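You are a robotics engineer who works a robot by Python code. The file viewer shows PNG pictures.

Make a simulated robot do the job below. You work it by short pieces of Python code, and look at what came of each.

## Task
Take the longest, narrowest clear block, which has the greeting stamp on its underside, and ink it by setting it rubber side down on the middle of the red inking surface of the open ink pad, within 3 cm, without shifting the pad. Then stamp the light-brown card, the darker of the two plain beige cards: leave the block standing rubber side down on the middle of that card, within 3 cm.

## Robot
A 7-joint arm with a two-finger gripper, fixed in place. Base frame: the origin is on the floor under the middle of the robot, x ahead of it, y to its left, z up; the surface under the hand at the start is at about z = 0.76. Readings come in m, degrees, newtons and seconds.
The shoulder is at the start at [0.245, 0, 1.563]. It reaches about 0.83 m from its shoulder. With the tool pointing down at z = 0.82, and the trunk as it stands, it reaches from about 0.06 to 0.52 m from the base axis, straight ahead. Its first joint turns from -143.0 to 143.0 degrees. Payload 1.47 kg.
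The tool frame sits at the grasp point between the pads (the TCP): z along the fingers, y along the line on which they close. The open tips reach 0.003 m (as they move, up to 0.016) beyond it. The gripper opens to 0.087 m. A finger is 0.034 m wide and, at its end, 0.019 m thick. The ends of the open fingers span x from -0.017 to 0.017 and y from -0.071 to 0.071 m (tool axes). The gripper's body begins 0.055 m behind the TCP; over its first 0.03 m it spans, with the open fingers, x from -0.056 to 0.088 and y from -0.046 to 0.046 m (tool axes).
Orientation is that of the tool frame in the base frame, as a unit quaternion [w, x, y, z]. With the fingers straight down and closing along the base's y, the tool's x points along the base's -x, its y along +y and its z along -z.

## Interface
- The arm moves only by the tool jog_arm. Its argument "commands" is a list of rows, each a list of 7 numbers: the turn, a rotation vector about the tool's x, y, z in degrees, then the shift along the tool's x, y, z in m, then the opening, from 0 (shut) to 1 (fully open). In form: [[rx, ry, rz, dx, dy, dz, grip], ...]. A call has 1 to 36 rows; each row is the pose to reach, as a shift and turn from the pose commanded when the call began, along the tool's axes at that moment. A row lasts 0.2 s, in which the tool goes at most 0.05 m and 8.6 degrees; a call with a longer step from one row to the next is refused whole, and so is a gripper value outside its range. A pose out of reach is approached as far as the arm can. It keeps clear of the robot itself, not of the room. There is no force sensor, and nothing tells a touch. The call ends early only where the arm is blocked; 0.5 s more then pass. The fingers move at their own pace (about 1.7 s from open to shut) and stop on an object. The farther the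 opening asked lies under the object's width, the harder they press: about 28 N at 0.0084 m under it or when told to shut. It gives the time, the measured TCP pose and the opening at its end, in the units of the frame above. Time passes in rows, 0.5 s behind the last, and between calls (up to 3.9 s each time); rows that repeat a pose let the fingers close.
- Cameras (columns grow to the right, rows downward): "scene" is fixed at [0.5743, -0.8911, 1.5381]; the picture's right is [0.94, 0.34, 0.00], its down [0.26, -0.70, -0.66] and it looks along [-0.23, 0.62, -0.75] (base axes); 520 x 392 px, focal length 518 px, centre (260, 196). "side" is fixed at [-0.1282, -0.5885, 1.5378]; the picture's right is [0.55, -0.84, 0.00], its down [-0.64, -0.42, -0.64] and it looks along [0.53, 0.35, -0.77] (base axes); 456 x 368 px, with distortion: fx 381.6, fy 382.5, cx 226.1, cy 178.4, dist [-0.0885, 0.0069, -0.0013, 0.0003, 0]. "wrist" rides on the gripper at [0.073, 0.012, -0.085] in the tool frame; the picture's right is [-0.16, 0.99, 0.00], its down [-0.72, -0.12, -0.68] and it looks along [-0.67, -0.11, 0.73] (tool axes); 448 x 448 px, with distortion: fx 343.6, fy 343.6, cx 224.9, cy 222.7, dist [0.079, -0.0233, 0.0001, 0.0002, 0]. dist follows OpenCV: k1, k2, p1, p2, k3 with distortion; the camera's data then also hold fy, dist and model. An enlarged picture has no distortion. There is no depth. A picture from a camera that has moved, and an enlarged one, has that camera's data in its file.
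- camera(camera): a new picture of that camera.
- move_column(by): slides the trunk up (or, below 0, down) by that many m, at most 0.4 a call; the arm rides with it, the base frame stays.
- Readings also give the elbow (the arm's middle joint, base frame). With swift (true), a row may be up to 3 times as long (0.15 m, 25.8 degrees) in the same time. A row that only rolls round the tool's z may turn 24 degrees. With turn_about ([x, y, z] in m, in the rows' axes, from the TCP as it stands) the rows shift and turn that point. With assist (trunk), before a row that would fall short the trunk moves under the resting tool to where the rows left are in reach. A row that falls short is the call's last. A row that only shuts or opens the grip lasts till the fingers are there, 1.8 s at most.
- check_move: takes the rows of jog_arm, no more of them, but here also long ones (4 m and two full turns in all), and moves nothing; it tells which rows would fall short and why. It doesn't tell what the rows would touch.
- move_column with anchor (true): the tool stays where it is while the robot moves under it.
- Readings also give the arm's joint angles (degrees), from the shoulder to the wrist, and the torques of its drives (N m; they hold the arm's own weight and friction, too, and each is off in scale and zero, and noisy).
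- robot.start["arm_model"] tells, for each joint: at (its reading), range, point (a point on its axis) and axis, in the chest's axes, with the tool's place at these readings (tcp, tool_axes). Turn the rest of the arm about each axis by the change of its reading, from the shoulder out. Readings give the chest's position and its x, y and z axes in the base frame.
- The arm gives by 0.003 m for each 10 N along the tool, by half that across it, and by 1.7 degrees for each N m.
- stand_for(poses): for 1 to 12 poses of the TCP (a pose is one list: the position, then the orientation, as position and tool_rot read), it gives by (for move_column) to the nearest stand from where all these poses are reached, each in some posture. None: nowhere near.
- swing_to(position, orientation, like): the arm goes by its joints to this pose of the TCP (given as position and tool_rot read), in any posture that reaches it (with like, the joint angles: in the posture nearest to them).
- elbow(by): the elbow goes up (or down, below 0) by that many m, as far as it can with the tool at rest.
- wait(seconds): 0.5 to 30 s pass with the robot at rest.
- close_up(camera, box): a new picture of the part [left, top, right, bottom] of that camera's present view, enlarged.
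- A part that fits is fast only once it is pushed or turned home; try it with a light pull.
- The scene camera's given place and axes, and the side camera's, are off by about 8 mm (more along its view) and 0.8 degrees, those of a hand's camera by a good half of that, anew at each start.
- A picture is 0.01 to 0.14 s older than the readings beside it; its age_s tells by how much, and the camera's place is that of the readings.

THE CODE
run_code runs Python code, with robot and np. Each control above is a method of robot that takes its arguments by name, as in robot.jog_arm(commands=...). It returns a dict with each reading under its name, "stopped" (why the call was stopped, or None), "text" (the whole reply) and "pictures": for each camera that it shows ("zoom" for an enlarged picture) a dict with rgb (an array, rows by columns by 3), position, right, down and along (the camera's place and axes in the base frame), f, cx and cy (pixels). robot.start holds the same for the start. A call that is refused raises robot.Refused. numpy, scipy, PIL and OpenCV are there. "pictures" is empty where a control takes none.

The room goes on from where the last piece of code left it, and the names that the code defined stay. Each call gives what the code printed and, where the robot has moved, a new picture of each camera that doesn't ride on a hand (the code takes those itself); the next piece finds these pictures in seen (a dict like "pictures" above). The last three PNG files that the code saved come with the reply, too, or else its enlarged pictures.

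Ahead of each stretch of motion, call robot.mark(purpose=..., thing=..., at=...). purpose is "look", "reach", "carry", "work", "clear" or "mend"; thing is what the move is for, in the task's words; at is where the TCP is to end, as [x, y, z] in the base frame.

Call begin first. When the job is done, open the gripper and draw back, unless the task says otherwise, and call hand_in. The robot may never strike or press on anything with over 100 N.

Request:
begin()

```text
The code runs in /workdir/runs/start0.
time_s: 0.0
position: [0.4322, -0.174, 0.9931]
tool_rot: [0.0, 0.0, 1.0, 0.0]
grip_width: 0.0868
joint angles: [44.2, -1.2, -4.0, 30.5, -9.0, -39.3, -48.9]
joint torques: [-0.11, 5.91, -0.36, 3.07, -0.03, 0.0, 0.03]
elbow: [0.3258, -0.0537, 1.1767]
trunk travel left (down, up): [-0.853, 0.387]
chest position: [0.0003, -0.0001, 1.4772]
chest axes: [[1.0, -0.0002, 0.0], [0.0002, 1.0, 0.0], [0.0, 0.0, 1.0]]
at 0 s; pictures: scene, side
```

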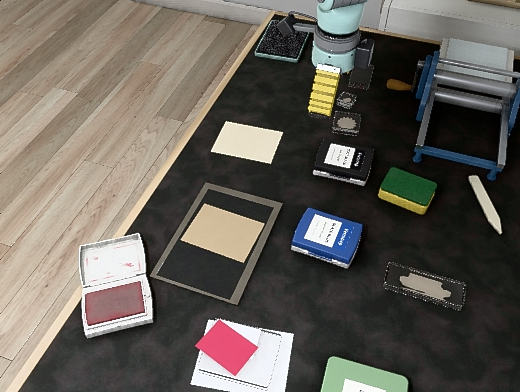

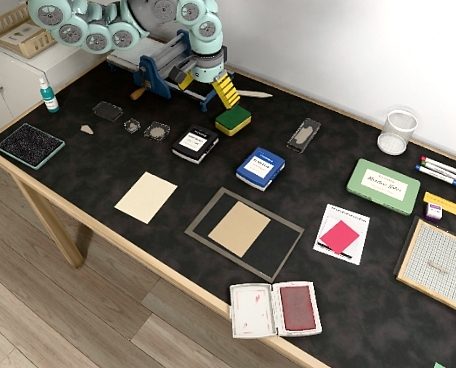

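```python
from PIL import Image
print({k:v for k,v in robot.start.items() if k!='pictures'})
for k,p in robot.start['pictures'].items():
    print(k,{a:b for a,b in p.items() if a!='rgb'})
r1=robot.close_up(camera='scene',box=[370,240,480,330])
r2=robot.close_up(camera='scene',box=[300,50,410,150])
r3=robot.close_up(camera='side',box=[270,100,340,170])
print({a:b for a,b in r1['pictures']['zoom'].items() if a!='rgb'})
```

```text
{'stopped': None, 'text': 'time_s: 0.0\nposition: [0.4322, -0.174, 0.9931]\ntool_rot: [0.0, 0.0, 1.0, 0.0]\ngrip_width: 0.0868\njoint angles: [44.2, -1.2, -4.0, 30.5, -9.0, -39.3, -48.9]\njoint torques: [-0.11, 5.91, -0.36, 3.07, -0.03, 0.0, 0.03]\nelbow: [0.3258, -0.0537, 1.1767]\ntrunk travel left (down, up): [-0.853, 0.387]\nchest position: [0.0003, -0.0001, 1.4772]\nchest axes: [[1.0, -0.0002, 0.0], [0.0002, 1.0, 0.0], [0.0, 0.0, 1.0]]', 'time_s': 0.0, 'position': [0.4322, -0.174, 0.9931], 'tool_rot': [0.0, 0.0, 1.0, 0.0], 'grip_width': 0.0868, 'joint angles': [44.2, -1.2, -4.0, 30.5, -9.0, -39.3, -48.9], 'joint torques': [-0.11, 5.91, -0.36, 3.07, -0.03, 0.0, 0.03], 'elbow': [0.3258, -0.0537, 1.1767], 'trunk travel left (down, up)': [-0.853, 0.387], 'chest position': [0.0003, -0.0001, 1.4772], 'chest axes': [[1.0, -0.0002, 0.0], [0.0002, 1.0, 0.0], [0.0, 0.0, 1.0]], 'arm_model': {'at': [44.16, -1.2, -3.96, 30.49, -8.96, -39.34, -48.88], 'range': [[-141.0, 141.0], [-24.0, 37.0], [-36.0, 36.0], [-17.0, 37.0], [-164.0, 164.0], [-39.0, 39.0], [-172.0, 172.0]], 'point': [[0.245, 0.0, 0.085], [0.2429, 0.0021, -0.0939], [0.2409, 0.0085, -0.1875], [0.3266, -0.0538, -0.3023], [0.3539, -0.085, -0.2803], [0.4317, -0.1742, -0.3032], [0.4317, -0.1742, -0.3632]], 'axis': [[0.0, 0.0, -1.0], [-2.0901, -2.152, 0.0], [-1.4319, 1.3907, 0.1254], [-2.7851, -2.8179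, -0.5501], [0.5803, -0.6652, 0.4699], [-2.2607, -1.9721, -0.0002], [0.0, 0.0001, -1.0]], 'slides': [False, False, False, False, False, False, False], 'tcp': [0.4317, -0.1742, -0.4856], 'tool_axes': [[-1.0, 0.0003, 0.0], [0.0003, 1.0, 0.0001], [0.0, 0.0001, -1.0]]}}
scene {'position': array([ 0.5743, -0.8911,  1.5381]), 'right': array([0.9391, 0.3437, 0.    ]), 'down': array([ 0.257 , -0.7022, -0.664 ]), 'along': array([-0.2282,  0.6235, -0.7477]), 'f': 518.2, 'cx': 260.0, 'cy': 196.0, 'age_s': 0.046}
wrist {'position': array([ 0.3585, -0.162 ,  1.077 ]), 'right': array([ 1.584e-01,  9.874e-01, -8.000e-04]), 'down': array([ 0.7242, -0.1156,  0.6797]), 'along': array([ 0.6711, -0.1083, -0.7335]), 'f': 343.6, 'cx': 224.9, 'cy': 222.7, 'fy': 343.6, 'dist': array([ 0.079 , -0.0233,  0.0001,  0.0002,  0.    ]), 'model': 'radial', 'age_s': 0.041}
side {'position': array([-0.1282, -0.5885,  1.5378]), 'right': array([ 0.5467, -0.8373,  0.    ]), 'down': array([-0.6445, -0.4208, -0.6384]), 'along': array([ 0.5346,  0.349 , -0.7697]), 'f': 381.6, 'cx': 226.1, 'cy': 178.4, 'fy': 382.5, 'dist': array([-0.0885,  0.0069, -0.0013,  0.0003,  0.    ]), 'model': 'radial', 'age_s': 0.035}
{'position': array([ 0.5743, -0.8911,  1.5381]), 'right': array([0.9391, 0.3437, 0.    ]), 'down': array([ 0.257 , -0.7022, -0.664 ]), 'along': array([-0.2282,  0.6235, -0.7477]), 'f': 2257.0, 'cx': -458.7, 'cy': -191.6, 'age_s': 0.046}
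at 0 s; pictures: 002_zoom.png, 003_zoom.png, 004_zoom.png
```

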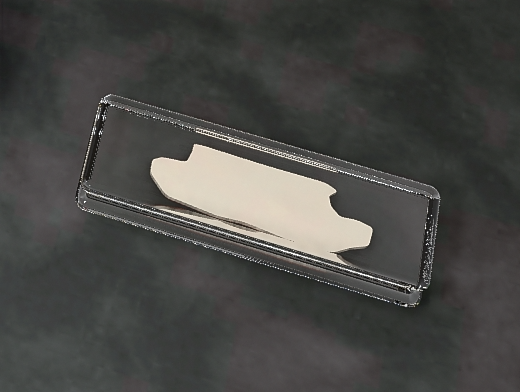

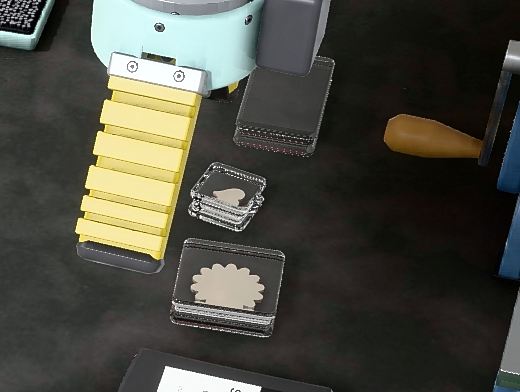

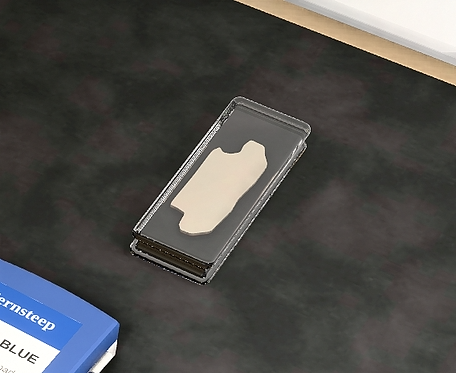

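```python
Z={}
Z['blk_scene']=r1['pictures']['zoom'];Z['blk_side']=r3['pictures']['zoom']
Z['pad_scene']=robot.close_up(camera='scene',box=[50,225,200,345])['pictures']['zoom']
Z['pad_side']=robot.close_up(camera='side',box=[220,260,335,350])['pictures']['zoom']
w=robot.camera(camera='wrist')['pictures']['wrist']
def save(p,n,s=1):
    im=Image.fromarray(p['rgb'].astype(np.uint8)); im=im.resize((int(im.width*s),int(im.height*s)),Image.LANCZOS); im.save(n)
save(Z['pad_scene'],'a.png',2);save(Z['pad_side'],'b.png',2);save(w,'c.png',2)
```

```text
at 0 s; pictures: a.png, b.png, c.png
```

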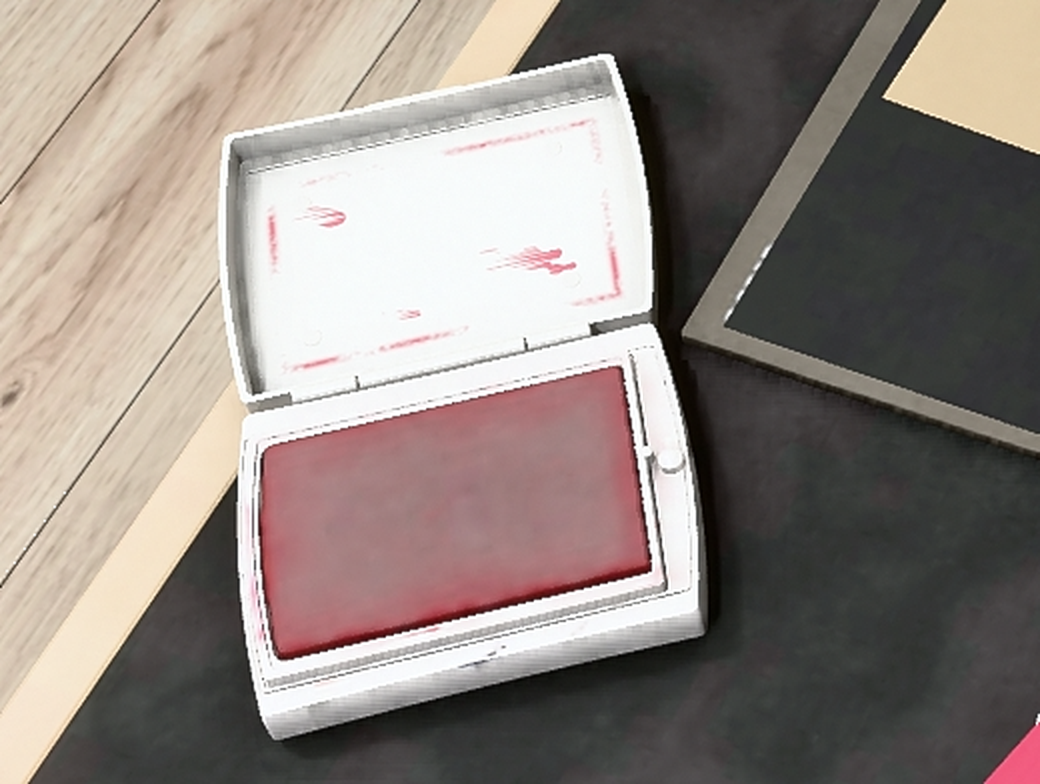

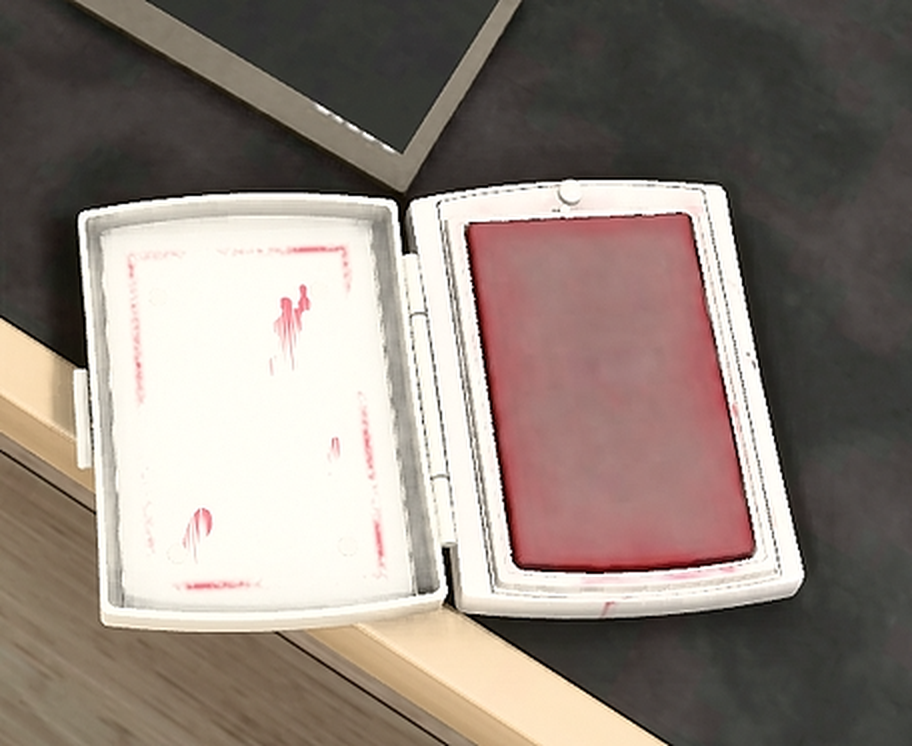

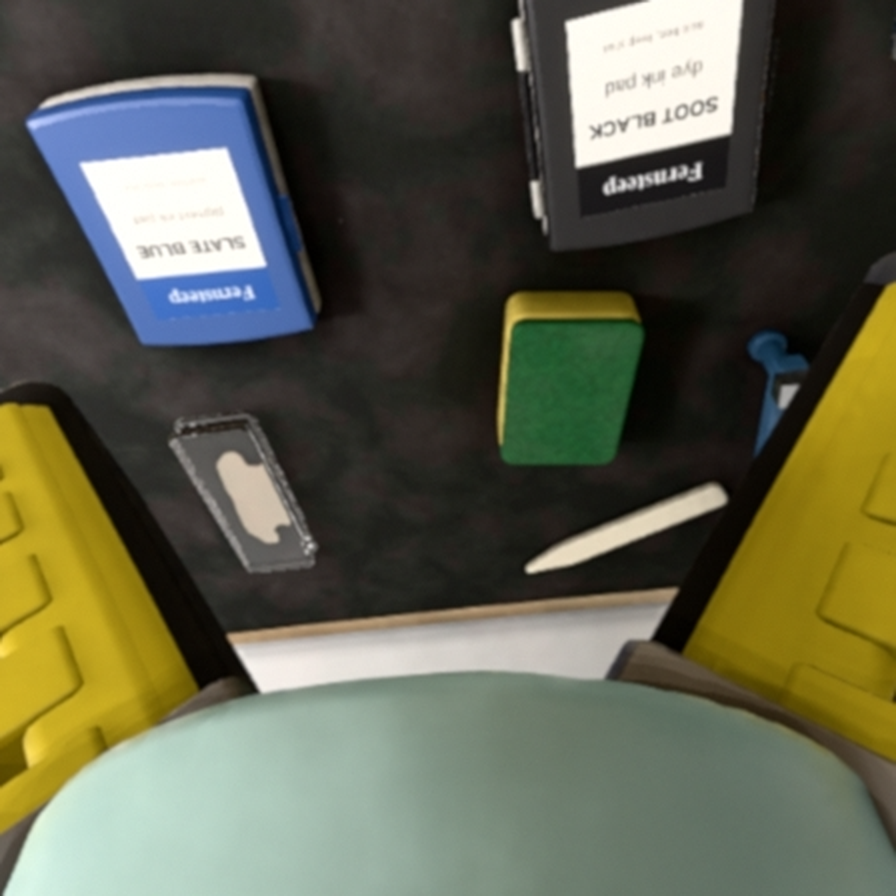

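```python
Z['card_scene']=robot.close_up(camera='scene',box=[140,170,310,310])['pictures']['zoom']
Z['card_side']=robot.close_up(camera='side',box=[175,175,315,290])['pictures']['zoom']
Z['blk_wrist']=robot.close_up(camera='wrist',box=[70,195,170,295])['pictures']['zoom']
save(Z['card_scene'],'a.png',2);save(Z['card_side'],'b.png',2);save(Z['blk_wrist'],'c.png',2)
for k in Z: print(k,Z[k]['rgb'].shape,{a:b for a,b in Z[k].items() if a!='rgb'})
```

```text
blk_scene (392, 520, 3) {'position': array([ 0.5743, -0.8911,  1.5381]), 'right': array([0.9391, 0.3437, 0.    ]), 'down': array([ 0.257 , -0.7022, -0.664 ]), 'along': array([-0.2282,  0.6235, -0.7477]), 'f': 2257.0, 'cx': -458.7, 'cy': -191.6, 'age_s': 0.046}
blk_side (373, 456, 3) {'position': array([-0.1282, -0.5885,  1.5378]), 'right': array([ 0.5467, -0.8373,  0.    ]), 'down': array([-0.6445, -0.4208, -0.6384]), 'along': array([ 0.5346,  0.349 , -0.7697]), 'f': 2012.6, 'cx': -191.7, 'cy': 416.5, 'age_s': 0.035}
pad_scene (392, 520, 3) {'position': array([ 0.5743, -0.8911,  1.5381]), 'right': array([0.9391, 0.3437, 0.    ]), 'down': array([ 0.257 , -0.7022, -0.664 ]), 'along': array([-0.2282,  0.6235, -0.7477]), 'f': 1692.8, 'cx': 701.0, 'cy': -94.7, 'age_s': 0.046}
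pad_side (373, 456, 3) {'position': array([-0.1282, -0.5885,  1.5378]), 'right': array([ 0.5467, -0.8373,  0.    ]), 'down': array([-0.6445, -0.4208, -0.6384]), 'along': array([ 0.5346,  0.349 , -0.7697]), 'f': 1473.1, 'cx': 24.0, 'cy': -311.6, 'age_s': 0.035}
card_scene (392, 520, 3) {'position': array([ 0.5743, -0.8911,  1.5381]), 'right': array([0.9391, 0.3437, 0.    ]), 'down': array([ 0.257 , -0.7022, -0.664 ]), 'along': array([-0.2282,  0.6235, -0.7477]), 'f': 1450.9, 'cx': 358.0, 'cy': 72.8, 'age_s': 0.046}
card_side (373, 456, 3) {'position': array([-0.1282, -0.5885,  1.5378]), 'right': array([ 0.5467, -0.8373,  0.    ]), 'down': array([-0.6445, -0.4208, -0.6384]), 'along': array([ 0.5346,  0.349 , -0.7697]), 'f': 1221.6, 'cx': 166.4, 'cy': 10.9, 'age_s': 0.035}
blk_wrist (448, 448, 3) {'position': array([ 0.3585, -0.162 ,  1.077 ]), 'right': array([ 1.584e-01,  9.874e-01, -8.000e-04]), 'down': array([ 0.7242, -0.1156,  0.6797]), 'along': array([ 0.6711, -0.1083, -0.7335]), 'f': 1546.7, 'cx': 690.3, 'cy': 124.4, 'age_s': 0.041}
at 0 s; pictures: a.png, b.png, c.png
```

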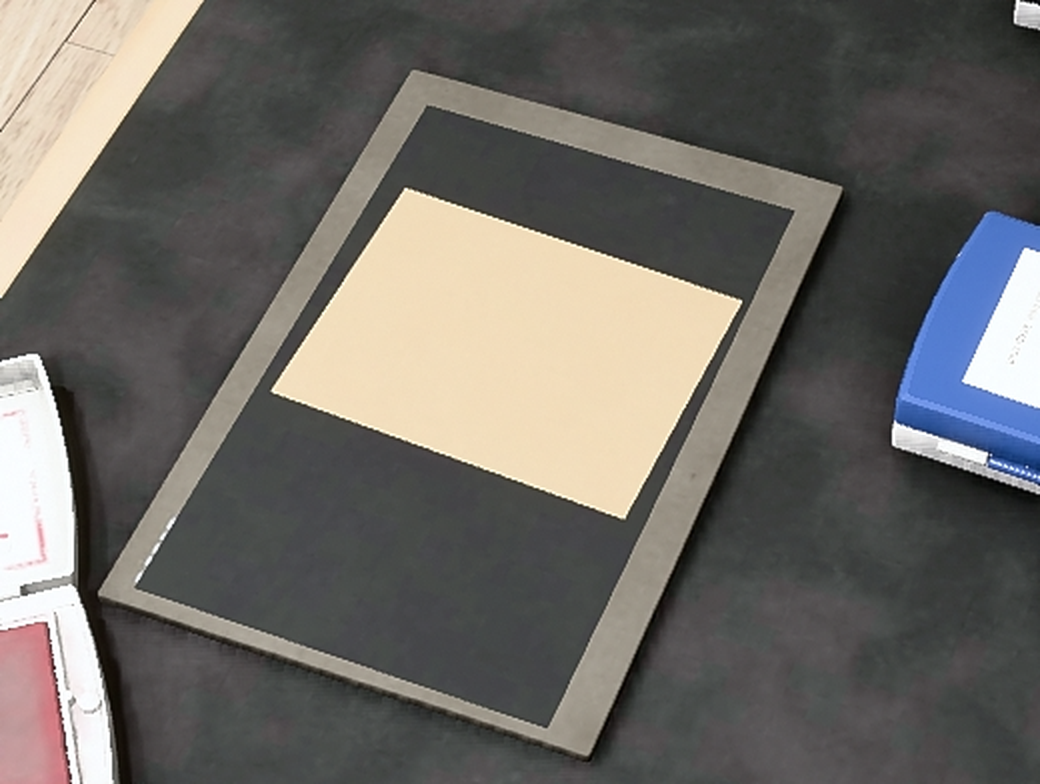

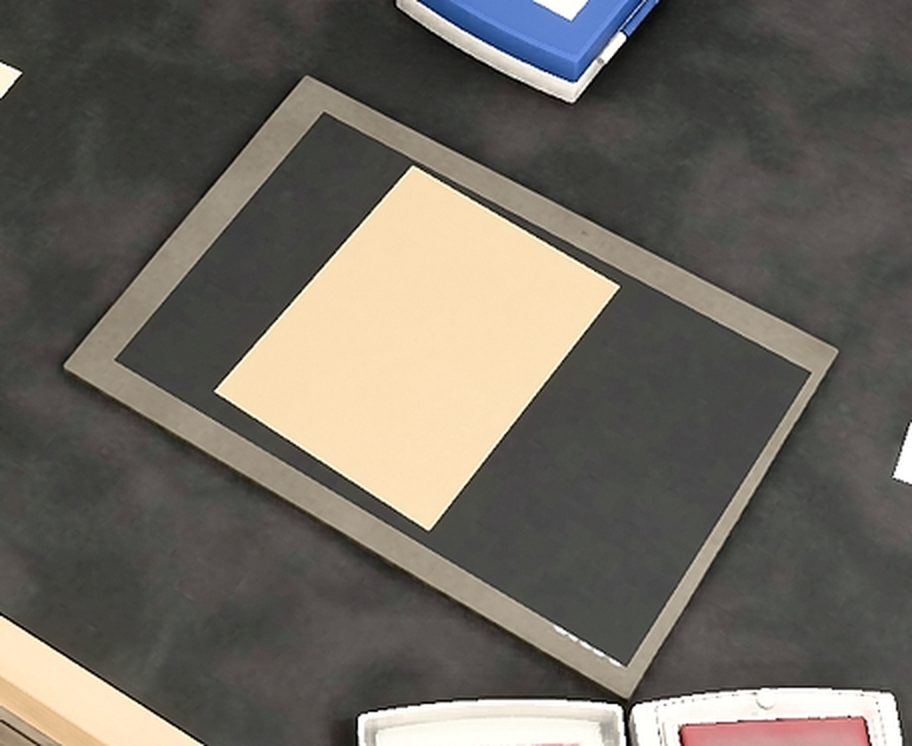

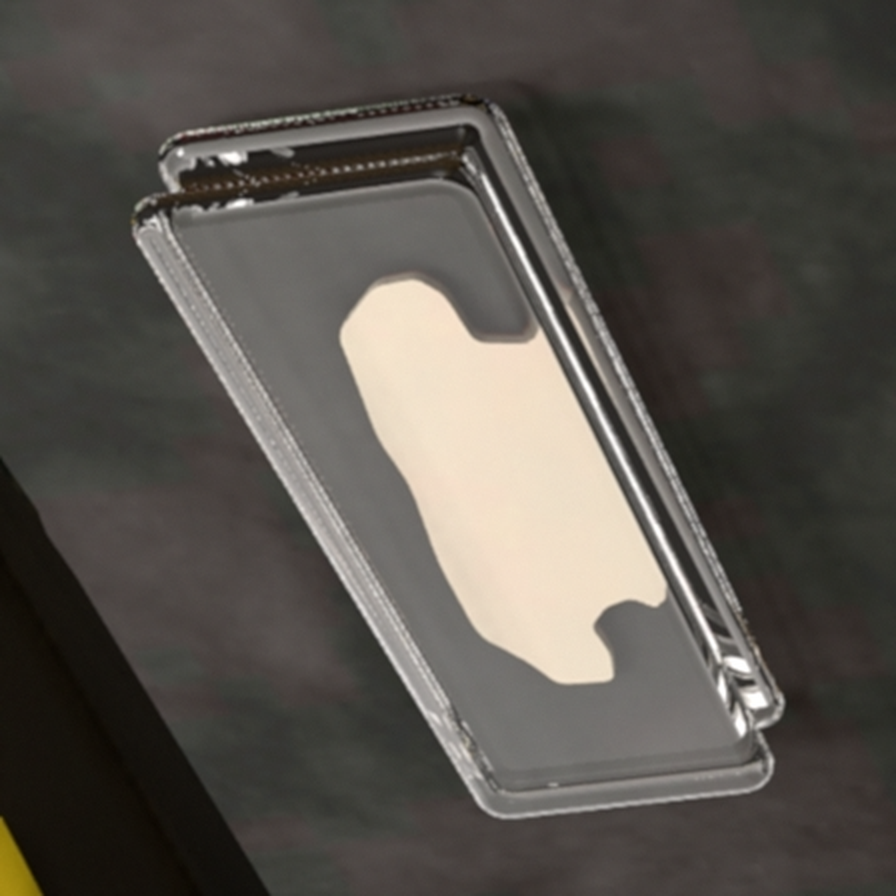

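```python
Z['blue_scene']=robot.close_up(camera='scene',box=[280,195,375,275])['pictures']['zoom']
Z['blue_side']=robot.close_up(camera='side',box=[225,138,295,198])['pictures']['zoom']
Z['blue_wrist']=robot.close_up(camera='wrist',box=[5,25,170,190])['pictures']['zoom']
save(Z['blue_scene'],'a.png',2);save(Z['blue_side'],'b.png',2);save(Z['blue_wrist'],'c.png',2)
```

```text
at 0 s; pictures: a.png, b.png, c.png
```

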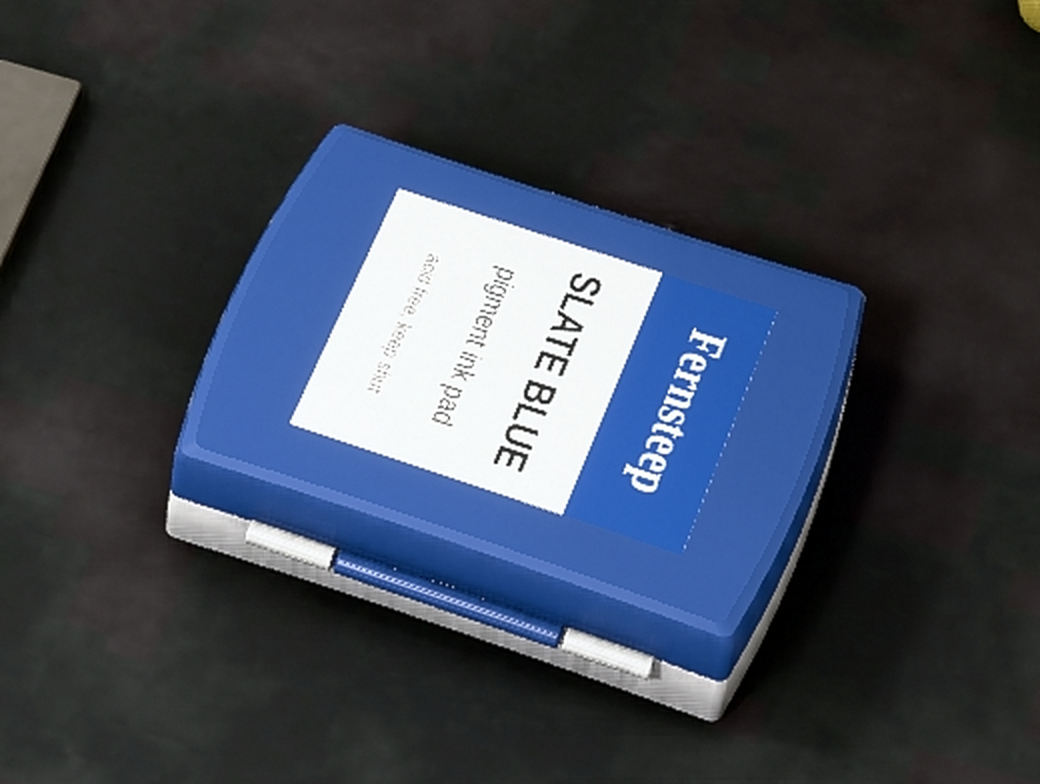

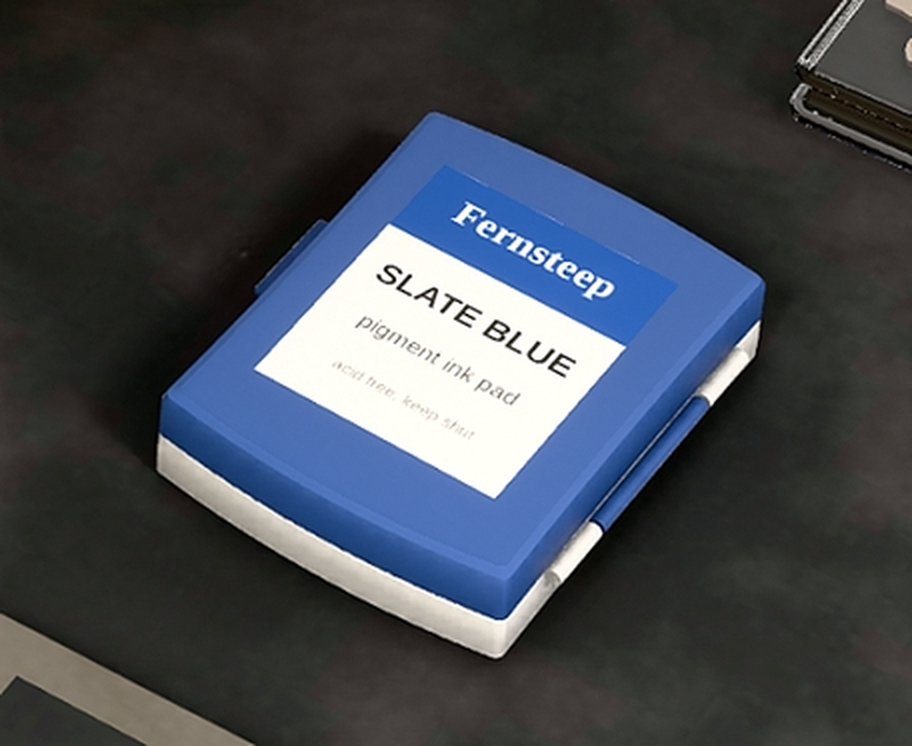

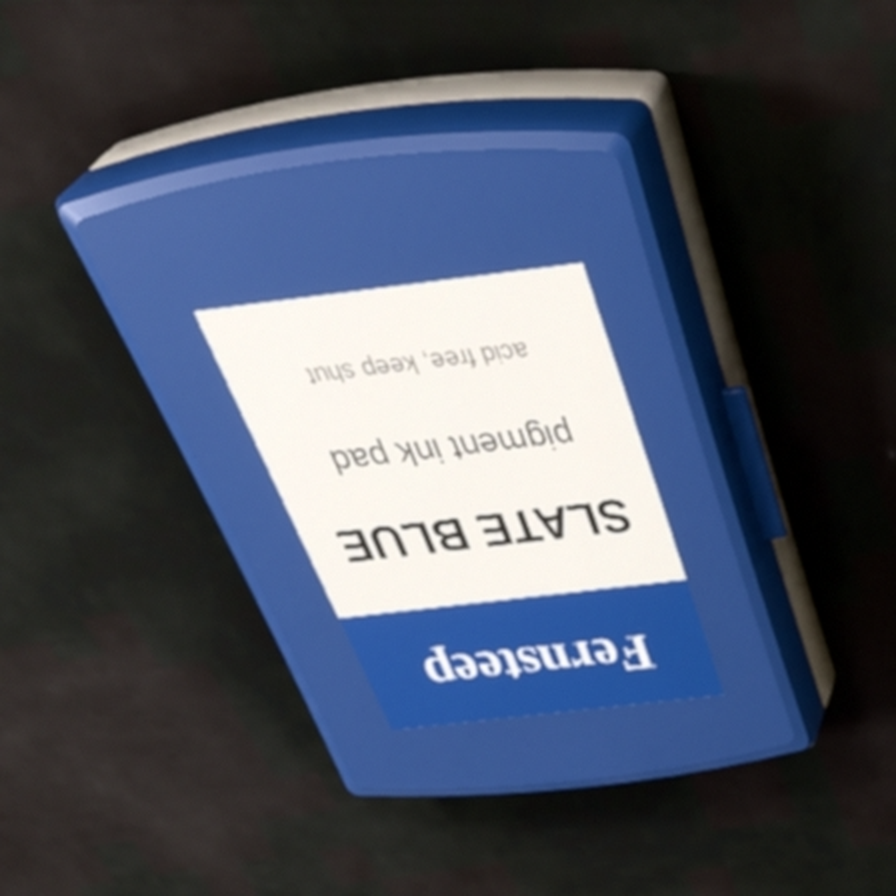

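```python
Z['bk_scene']=robot.close_up(camera='scene',box=[300,125,395,200])['pictures']['zoom']
Z['bk_side']=robot.close_up(camera='side',box=[160,112,230,172])['pictures']['zoom']
Z['bk_wrist']=robot.close_up(camera='wrist',box=[245,0,395,150])['pictures']['zoom']
save(Z['bk_scene'],'a.png',2);save(Z['bk_side'],'b.png',2);save(Z['bk_wrist'],'c.png',2)
```

```text
at 0 s; pictures: a.png, b.png, c.png
```

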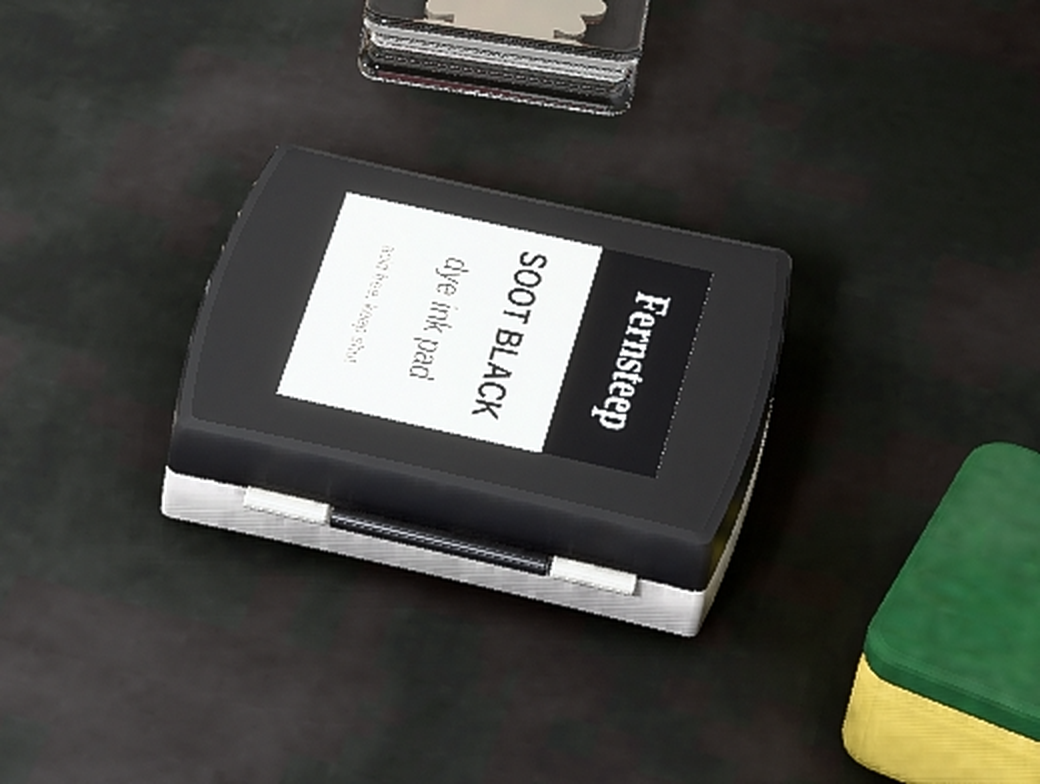

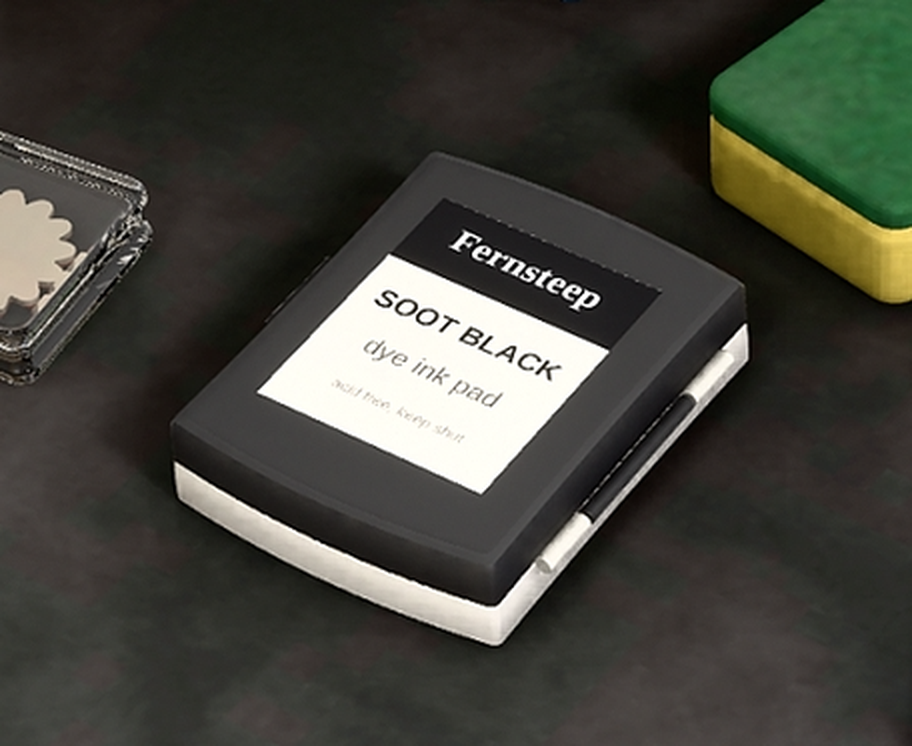

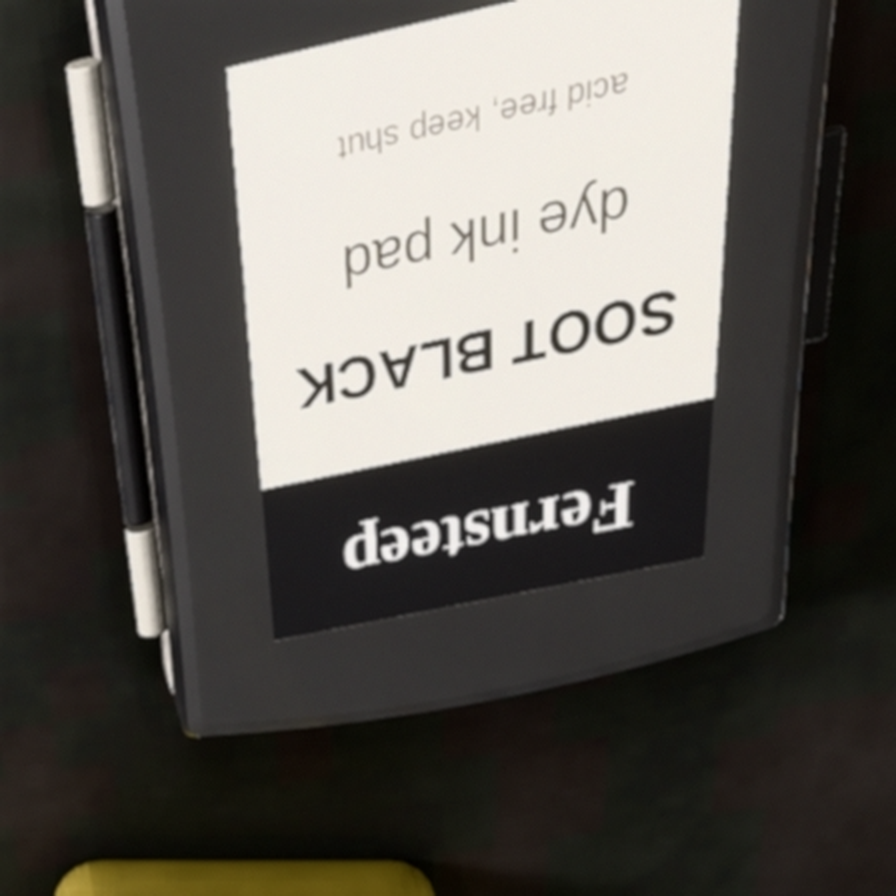

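```python
save(Z['blk_scene'],'a.png',2);save(Z['blk_side'],'b.png',2)
Z['wide_side']=robot.close_up(camera='side',box=[60,80,260,260])['pictures']['zoom']
save(Z['wide_side'],'c.png',2)
```

```text
at 0 s; pictures: a.png, b.png, c.png
```

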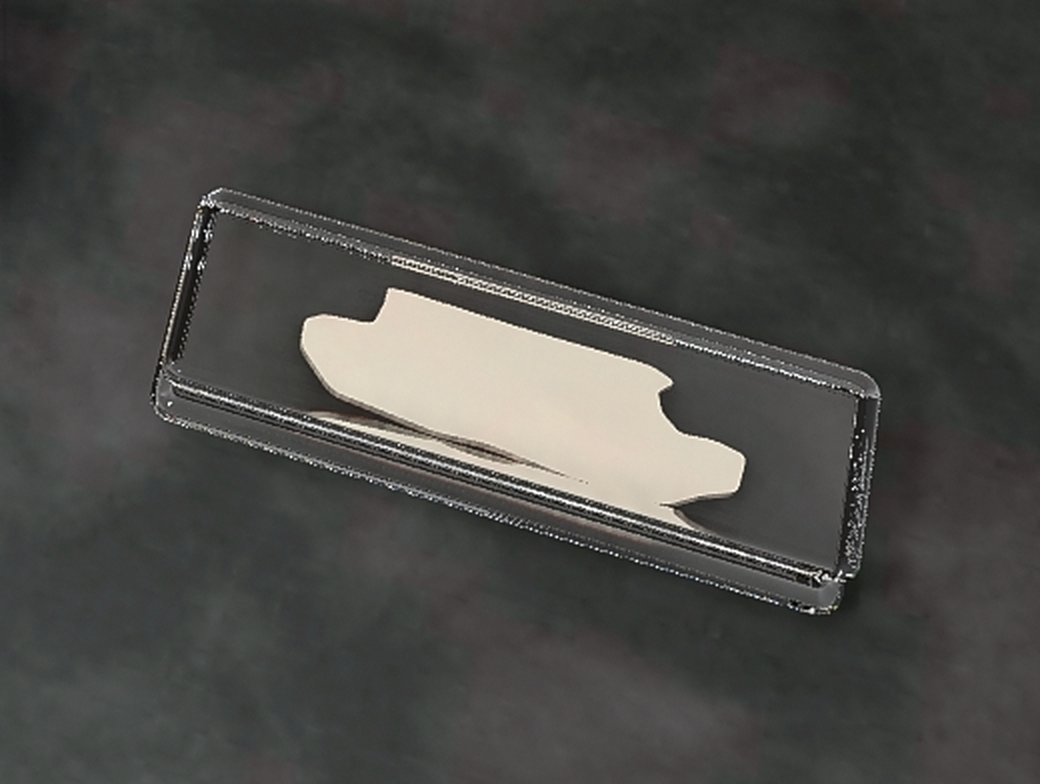

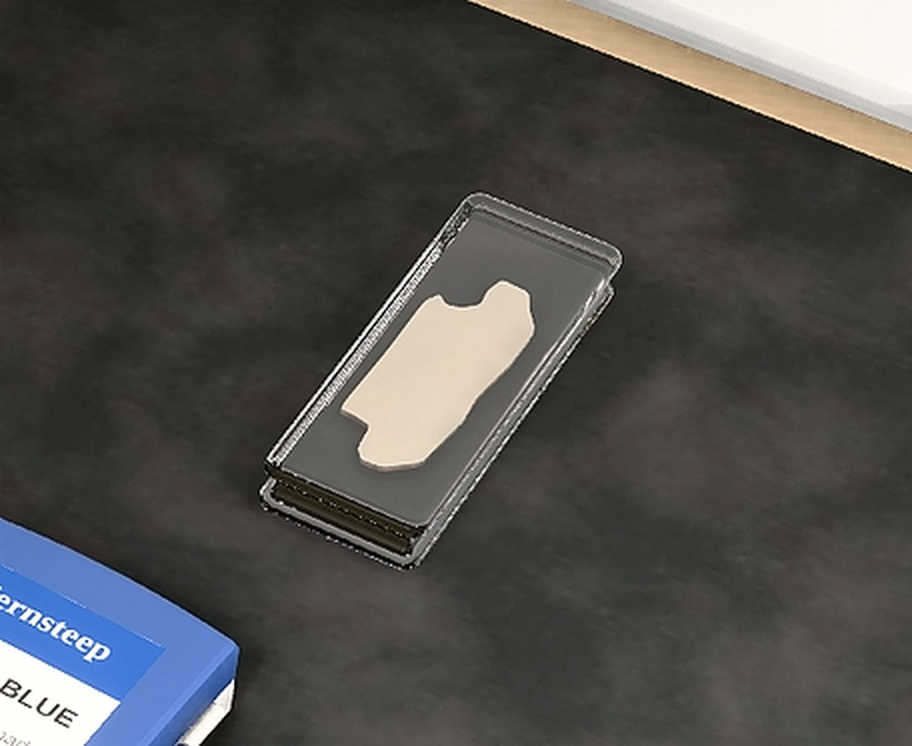

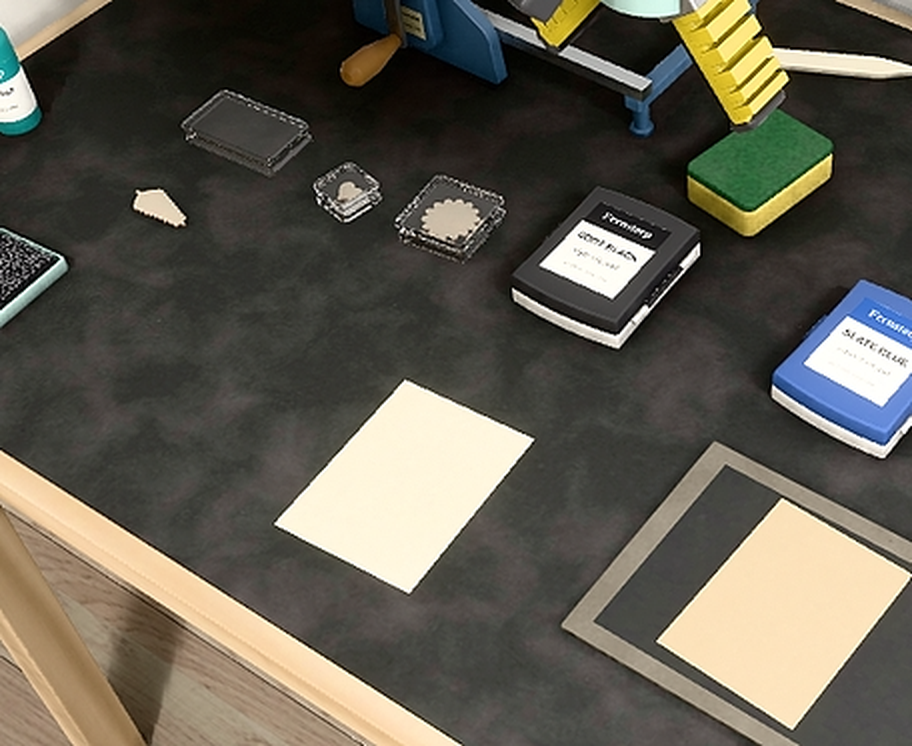

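```python
from scipy.spatial.transform import Rotation as Rot
from scipy.optimize import least_squares
Z['cream_scene']=robot.close_up(camera='scene',box=[195,105,295,180])['pictures']['zoom']
save(Z['cream_scene'],'a.png',2)
obs={
'card1':[('card_scene',407,188),('card_side',215,391)],
'card2':[('card_scene',742,300),('card_side',413,166)],
'card3':[('card_scene',625,519),('card_side',620,287)],
'card4':[('card_scene',271,391),('card_side',429,531)],
'mat1':[('card_scene',427,106),('card_side',115,359)],
'mat2':[('card_scene',795,211),('card_side',324,112)],
'mat3':[('card_scene',548,727),('card_side',811,373)],
'mat4':[('card_scene',134,588),('card_side',627,667)],
'blue1':[('blue_scene',399,188),('blue_side',254,370),('blue_wrist',584,262)],
'blue2':[('blue_scene',662,272),('blue_side',389,224),('blue_wrist',687,579)],
'blue3':[('blue_scene',564,514),('blue_side',626,347),('blue_wrist',338,619)],
'blue4':[('blue_scene',290,424),('blue_side',495,498),('blue_wrist',194,311)],
'bk1':[('bk_scene',347,192),('bk_side',257,392)],
'bk2':[('bk_scene',602,247),('bk_side',389,254),('bk_wrist',715,398)],
'bk3':[('bk_scene',542,452),('bk_side',609,351),('bk_wrist',262,491)],
'bk4':[('bk_scene',276,393),('bk_side',481,494),('bk_wrist',226,67)],
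'red1':[('pad_scene',263,447),('pad_side',515,567)],
'red2':[('pad_scene',621,365),('pad_side',468,223)],
'red3':[('pad_scene',651,568),('pad_side',691,213)],
'red4':[('pad_scene',277,657),('pad_side',756,555)],
'knob':[('pad_scene',670,459),('pad_side',570,191)],
}
def camname(k): return k.split('_')[1][:5] if not k.split('_')[1].startswith('side') else 'side'
def Rm(p): return np.array([p['right'],p['down'],p['along']]).T
def campose(k,C):
    p=Z[k]; c=C.get(camname(k),np.zeros(6))
    R=Rm(p); 
    U,_,Vt=np.linalg.svd(R);R=U@Vt
    return p['position']+R@c[:3], R@Rot.from_rotvec(c[3:]).as_matrix()
def proj(k,X,C):
    p=Z[k];o,R=campose(k,C); v=(np.asarray(X)-o)@R
    return 2*np.stack([p['f']*v[...,0]/v[...,2]+p['cx'],p.get('fy',p['f'])*v[...,1]/v[...,2]+p['cy']],-1)
def ray(k,u,v,C):
    p=Z[k];o,R=campose(k,C); d=R@np.array([(u/2-p['cx'])/p['f'],(v/2-p['cy'])/p['f'],1]); return o,d/np.linalg.norm(d)
def tri(ob,C):
    A=np.zeros((3,3));b=np.zeros(3)
    for k,u,v in ob:
        o,d=ray(k,u,v,C);M=np.eye(3)-np.outer(d,d);A+=M;b+=M@o
    return np.linalg.solve(A,b)
def onz(k,u,v,z,C):
    o,d=ray(k,u,v,C);return o+d*(z-o[2])/d[2]
for n,ob in obs.items():
    X=tri(ob,{});print(n,X.round(4),[ (proj(k,X,{})-[u,v]).round(0) for k,u,v in ob])
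```

```text
card1 [ 0.2407 -0.2966  0.7588] [array([ 2., -2.]), array([1., 3.])]
card2 [ 0.3688 -0.3023  0.7569] [array([ 1., -2.]), array([1., 2.])]
card3 [ 0.3638 -0.3989  0.7558] [array([ 3., -4.]), array([2., 3.])]
card4 [ 0.2348 -0.3932  0.7586] [array([ 4., -4.]), array([3., 5.])]
mat1 [ 0.2314 -0.2579  0.759 ] [array([ 2., -3.]), array([2., 3.])]
mat2 [ 0.3726 -0.2577  0.7562] [array([ 1., -2.]), array([1., 2.])]
mat3 [ 0.3694 -0.4772  0.7549] [array([ 5., -5.]), array([3., 5.])]
mat4 [ 0.2281 -0.477   0.7578] [array([ 6., -6.]), array([4., 7.])]
blue1 [ 0.453  -0.2674  0.7815] [array([-22.,  -6.]), array([10.,  5.]), array([25., 23.])]
blue2 [ 0.5061 -0.2699  0.7807] [array([-20.,  -5.]), array([12.,  5.]), array([22., 16.])]
blue3 [ 0.5029 -0.3312  0.7815] [array([-22.,  -9.]), array([16.,  4.]), array([25., 12.])]
blue4 [ 0.4498 -0.3287  0.7823] [array([-21., -11.]), array([14.,  6.]), array([29., 19.])]
bk1 [ 0.4337 -0.0631  0.7781] [array([-1.,  2.]), array([-1., -2.])]
bk2 [ 0.4838 -0.0624  0.7775] [array([-18.,   5.]), array([-3.,  8.]), array([12., 38.])]
bk3 [ 0.4859 -0.1245  0.7783] [array([-20.,   3.]), array([2., 7.]), array([19., 32.])]
bk4 [ 0.4319 -0.1277  0.7803] [array([-22.,  -1.]), array([1., 7.]), array([18., 45.])]
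red1 [ 0.1395 -0.5572  0.7711] [array([ 11., -10.]), array([ 9., 13.])]
red2 [ 0.2143 -0.5036  0.7709] [array([ 8., -8.]), array([6., 9.])]
red3 [ 0.2504 -0.5536  0.7702] [array([ 9., -9.]), array([ 7., 10.])]
red4 [ 0.1757 -0.6072  0.7707] [array([ 12., -11.]), array([10., 13.])]
knob [ 0.2389 -0.5228  0.7682] [array([ 9., -9.]), array([ 7., 10.])]
at 0 s; pictures: a.png
```

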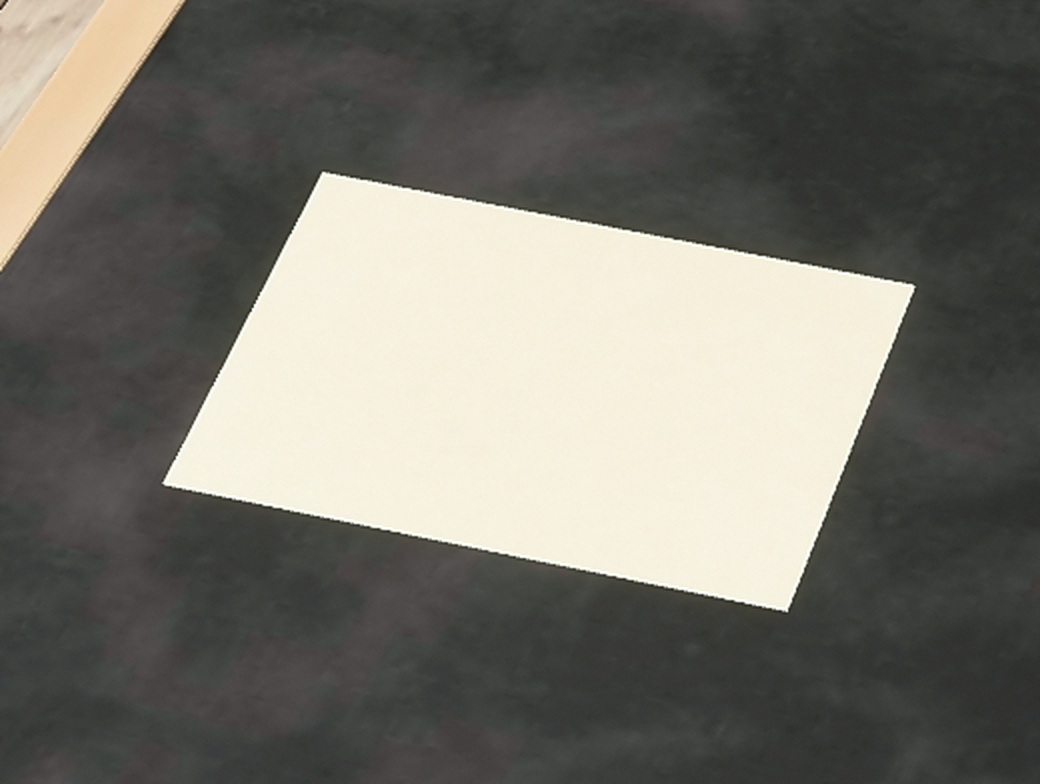

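```python
obs.update({
'cr1':[('cream_scene',323,172),('wide_side',274,524)],
'cr2':[('cream_scene',915,286),('wide_side',405,379)],
'cr3':[('cream_scene',788,611),('wide_side',535,438)],
'cr4':[('cream_scene',163,484),('wide_side',410,594)]})
groups=[['card1','card2','card3','card4'],['mat1','mat2','mat3','mat4'],['blue1','blue2','blue3','blue4','bk1','bk2','bk3','bk4'],['red1','red2','red3','red4'],['cr1','cr2','cr3','cr4']]
def BA(extra=None,verbose=True):
    names=list(obs); cams=['scene','side','wrist']
    x0=np.concatenate([np.zeros(18)]+[tri(obs[n],{}) for n in names])
    def un(x): return {c:x[6*i:6*i+6] for i,c in enumerate(cams)},{n:x[18+3*i:21+3*i] for i,n in enumerate(names)}
    def f(x):
        C,P=un(x);r=[]
        for n in names:
            for k,u,v in obs[n]: r+=list((proj(k,P[n],C)-[u,v])/1.5)
        for c in cams:
            s=0.55 if c=='wrist' else 1
            r+=list(C[c][:3]/(s*np.array([.004,.004,.007])))+list(C[c][3:]/np.radians(0.5*s))
        for g in groups:
            z=np.array([P[n][2] for n in g]); r+=list((z-z.mean())/0.0003)
        if extra: r+=list(extra(C,P))
        return np.array(r)
    s=least_squares(f,x0,x_scale=0.01); C,P=un(s.x)
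    cov=np.linalg.inv(s.jac.T@s.jac); sd=np.sqrt(np.diag(cov))
    if verbose:
        print('cost',s.cost)
        for c in cams: print(c,(C[c][:3]*1000).round(1),np.degrees(C[c][3:]).round(2))
        for i,n in enumerate(names): print(n,P[n].round(4),(sd[18+3*i:21+3*i]*1000).round(1),[(proj(k,P[n],C)-[u,v]).round(0).tolist() for k,u,v in obs[n]])
    return C,P
C,P=BA()
Z['g_scene']=robot.close_up(camera='scene',box=[270,0,410,125])['pictures']['zoom']
Z['g_side']=robot.close_up(camera='side',box=[160,30,260,120])['pictures']['zoom']
from PIL import ImageDraw
def overlay(k,pts,n,lines=(),C_=None):
    C_=C if C_ is None else C_
    p=Z[k];im=Image.fromarray(p['rgb'].astype(np.uint8)); im=im.resize((im.width*2,im.height*2),Image.LANCZOS);d=ImageDraw.Draw(im)
    for X in pts:
        u,v=proj(k,X,C_);d.ellipse([u-3,v-3,u+3,v+3],outline=(255,0,0))
    for L in lines:
        d.line([tuple(proj(k,X,C_)) for X in L],fill=(0,255,0),width=1)
    im.save(n)
t=np.array([0.4322,-0.174,0.9931])
L=[[t+[sx*.017,s*y,-.003] for sx,y in [(-1,.0434),(1,.0434),(1,.0624),(-1,.0624),(-1,.0434)]] for s in (1,-1)]
overlay('g_scene',[t],'a.png',L);overlay('g_side',[t],'b.png',L)
```

```text
cost 8.045659869098444
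scene [ 0.3 -1.8  9.4] [ 0.03 -0.42 -0.21]
side [  0.8   0.4 -11.4] [-0.14  0.01 -0.32]
wrist [-0.2  0.3  2.8] [ 0.   -0.02  0.3 ]
card1 [ 0.2355 -0.3009  0.7631] [2.6 2.2 3.5] [[-0.0, 0.0], [-0.0, -0.0]]
card2 [ 0.3629 -0.3071  0.7631] [2.6 2.2 3.5] [[-0.0, 0.0], [-0.0, -0.0]]
card3 [ 0.3585 -0.4035  0.7631] [2.5 2.3 3.5] [[-0.0, 0.0], [0.0, -1.0]]
card4 [ 0.2304 -0.3972  0.7631] [2.6 2.3 3.5] [[-0.0, 0.0], [-0.0, -0.0]]
mat1 [ 0.226  -0.2622  0.7627] [2.6 2.3 3.5] [[1.0, -0.0], [0.0, 1.0]]
mat2 [ 0.3662 -0.2629  0.7626] [2.6 2.3 3.5] [[-0.0, -0.0], [0.0, -0.0]]
mat3 [ 0.3646 -0.4812  0.7626] [2.5 2.4 3.5] [[-0.0, 0.0], [-0.0, -1.0]]
mat4 [ 0.2243 -0.4809  0.7627] [2.6 2.4 3.5] [[0.0, 0.0], [-0.0, 0.0]]
blue1 [ 0.4494 -0.2684  0.7838] [2.7 2.2 3.4] [[0.0, 0.0], [-0.0, -1.0], [-0.0, -0.0]]
blue2 [ 0.5017 -0.2708  0.7839] [2.8 2.3 3.4] [[0.0, -0.0], [-0.0, 0.0], [-0.0, 0.0]]
blue3 [ 0.4991 -0.3318  0.7839] [2.8 2.3 3.4] [[-1.0, 0.0], [1.0, -0.0], [1.0, -0.0]]
blue4 [ 0.4467 -0.3293  0.7839] [2.7 2.2 3.4] [[1.0, -1.0], [0.0, 1.0], [-0.0, 0.0]]
bk1 [ 0.4253 -0.0693  0.7839] [2.9 2.8 3.5] [[0.0, 0.0], [-0.0, 0.0]]
bk2 [ 0.4777 -0.0672  0.7839] [3.  2.8 3.5] [[0.0, -0.0], [-0.0, 1.0], [0.0, 0.0]]
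bk3 [ 0.4803 -0.1279  0.7838] [2.9 2.6 3.4] [[-1.0, 0.0], [0.0, -1.0], [0.0, 0.0]]
bk4 [ 0.4277 -0.1302  0.7839] [2.8 2.5 3.4] [[0.0, 0.0], [-0.0, 0.0], [-0.0, 0.0]]
red1 [ 0.1365 -0.5609  0.7755] [2.7 2.7 3.5] [[-0.0, -1.0], [1.0, -0.0]]
red2 [ 0.2108 -0.5074  0.7756] [2.6 2.5 3.5] [[0.0, 0.0], [-0.0, 0.0]]
red3 [ 0.2471 -0.5571  0.7757] [2.5 2.6 3.5] [[0.0, 0.0], [-0.0, 0.0]]
red4 [ 0.1729 -0.6107  0.7756] [2.7 2.9 3.5] [[-0.0, 0.0], [-0.0, -1.0]]
knob [ 0.2355 -0.5266  0.7736] [2.5 2.5 3.5] [[1.0, -1.0], [1.0, 1.0]]
cr1 [ 0.1751 -0.0528  0.758 ] [3.  3.  3.7] [[-0.0, 0.0], [-0.0, -0.0]]
cr2 [ 0.3097 -0.0431  0.758 ] [2.8 3.  3.7] [[0.0, -0.0], [1.0, 1.0]]
cr3 [ 0.3176 -0.1463  0.758 ] [2.7 2.6 3.7] [[0.0, 0.0], [-0.0, 1.0]]
cr4 [ 0.1829 -0.1564  0.758 ] [2.8 2.6 3.7] [[-0.0, 0.0], [-1.0, -1.0]]
at 0 s; pictures: a.png, b.png
```

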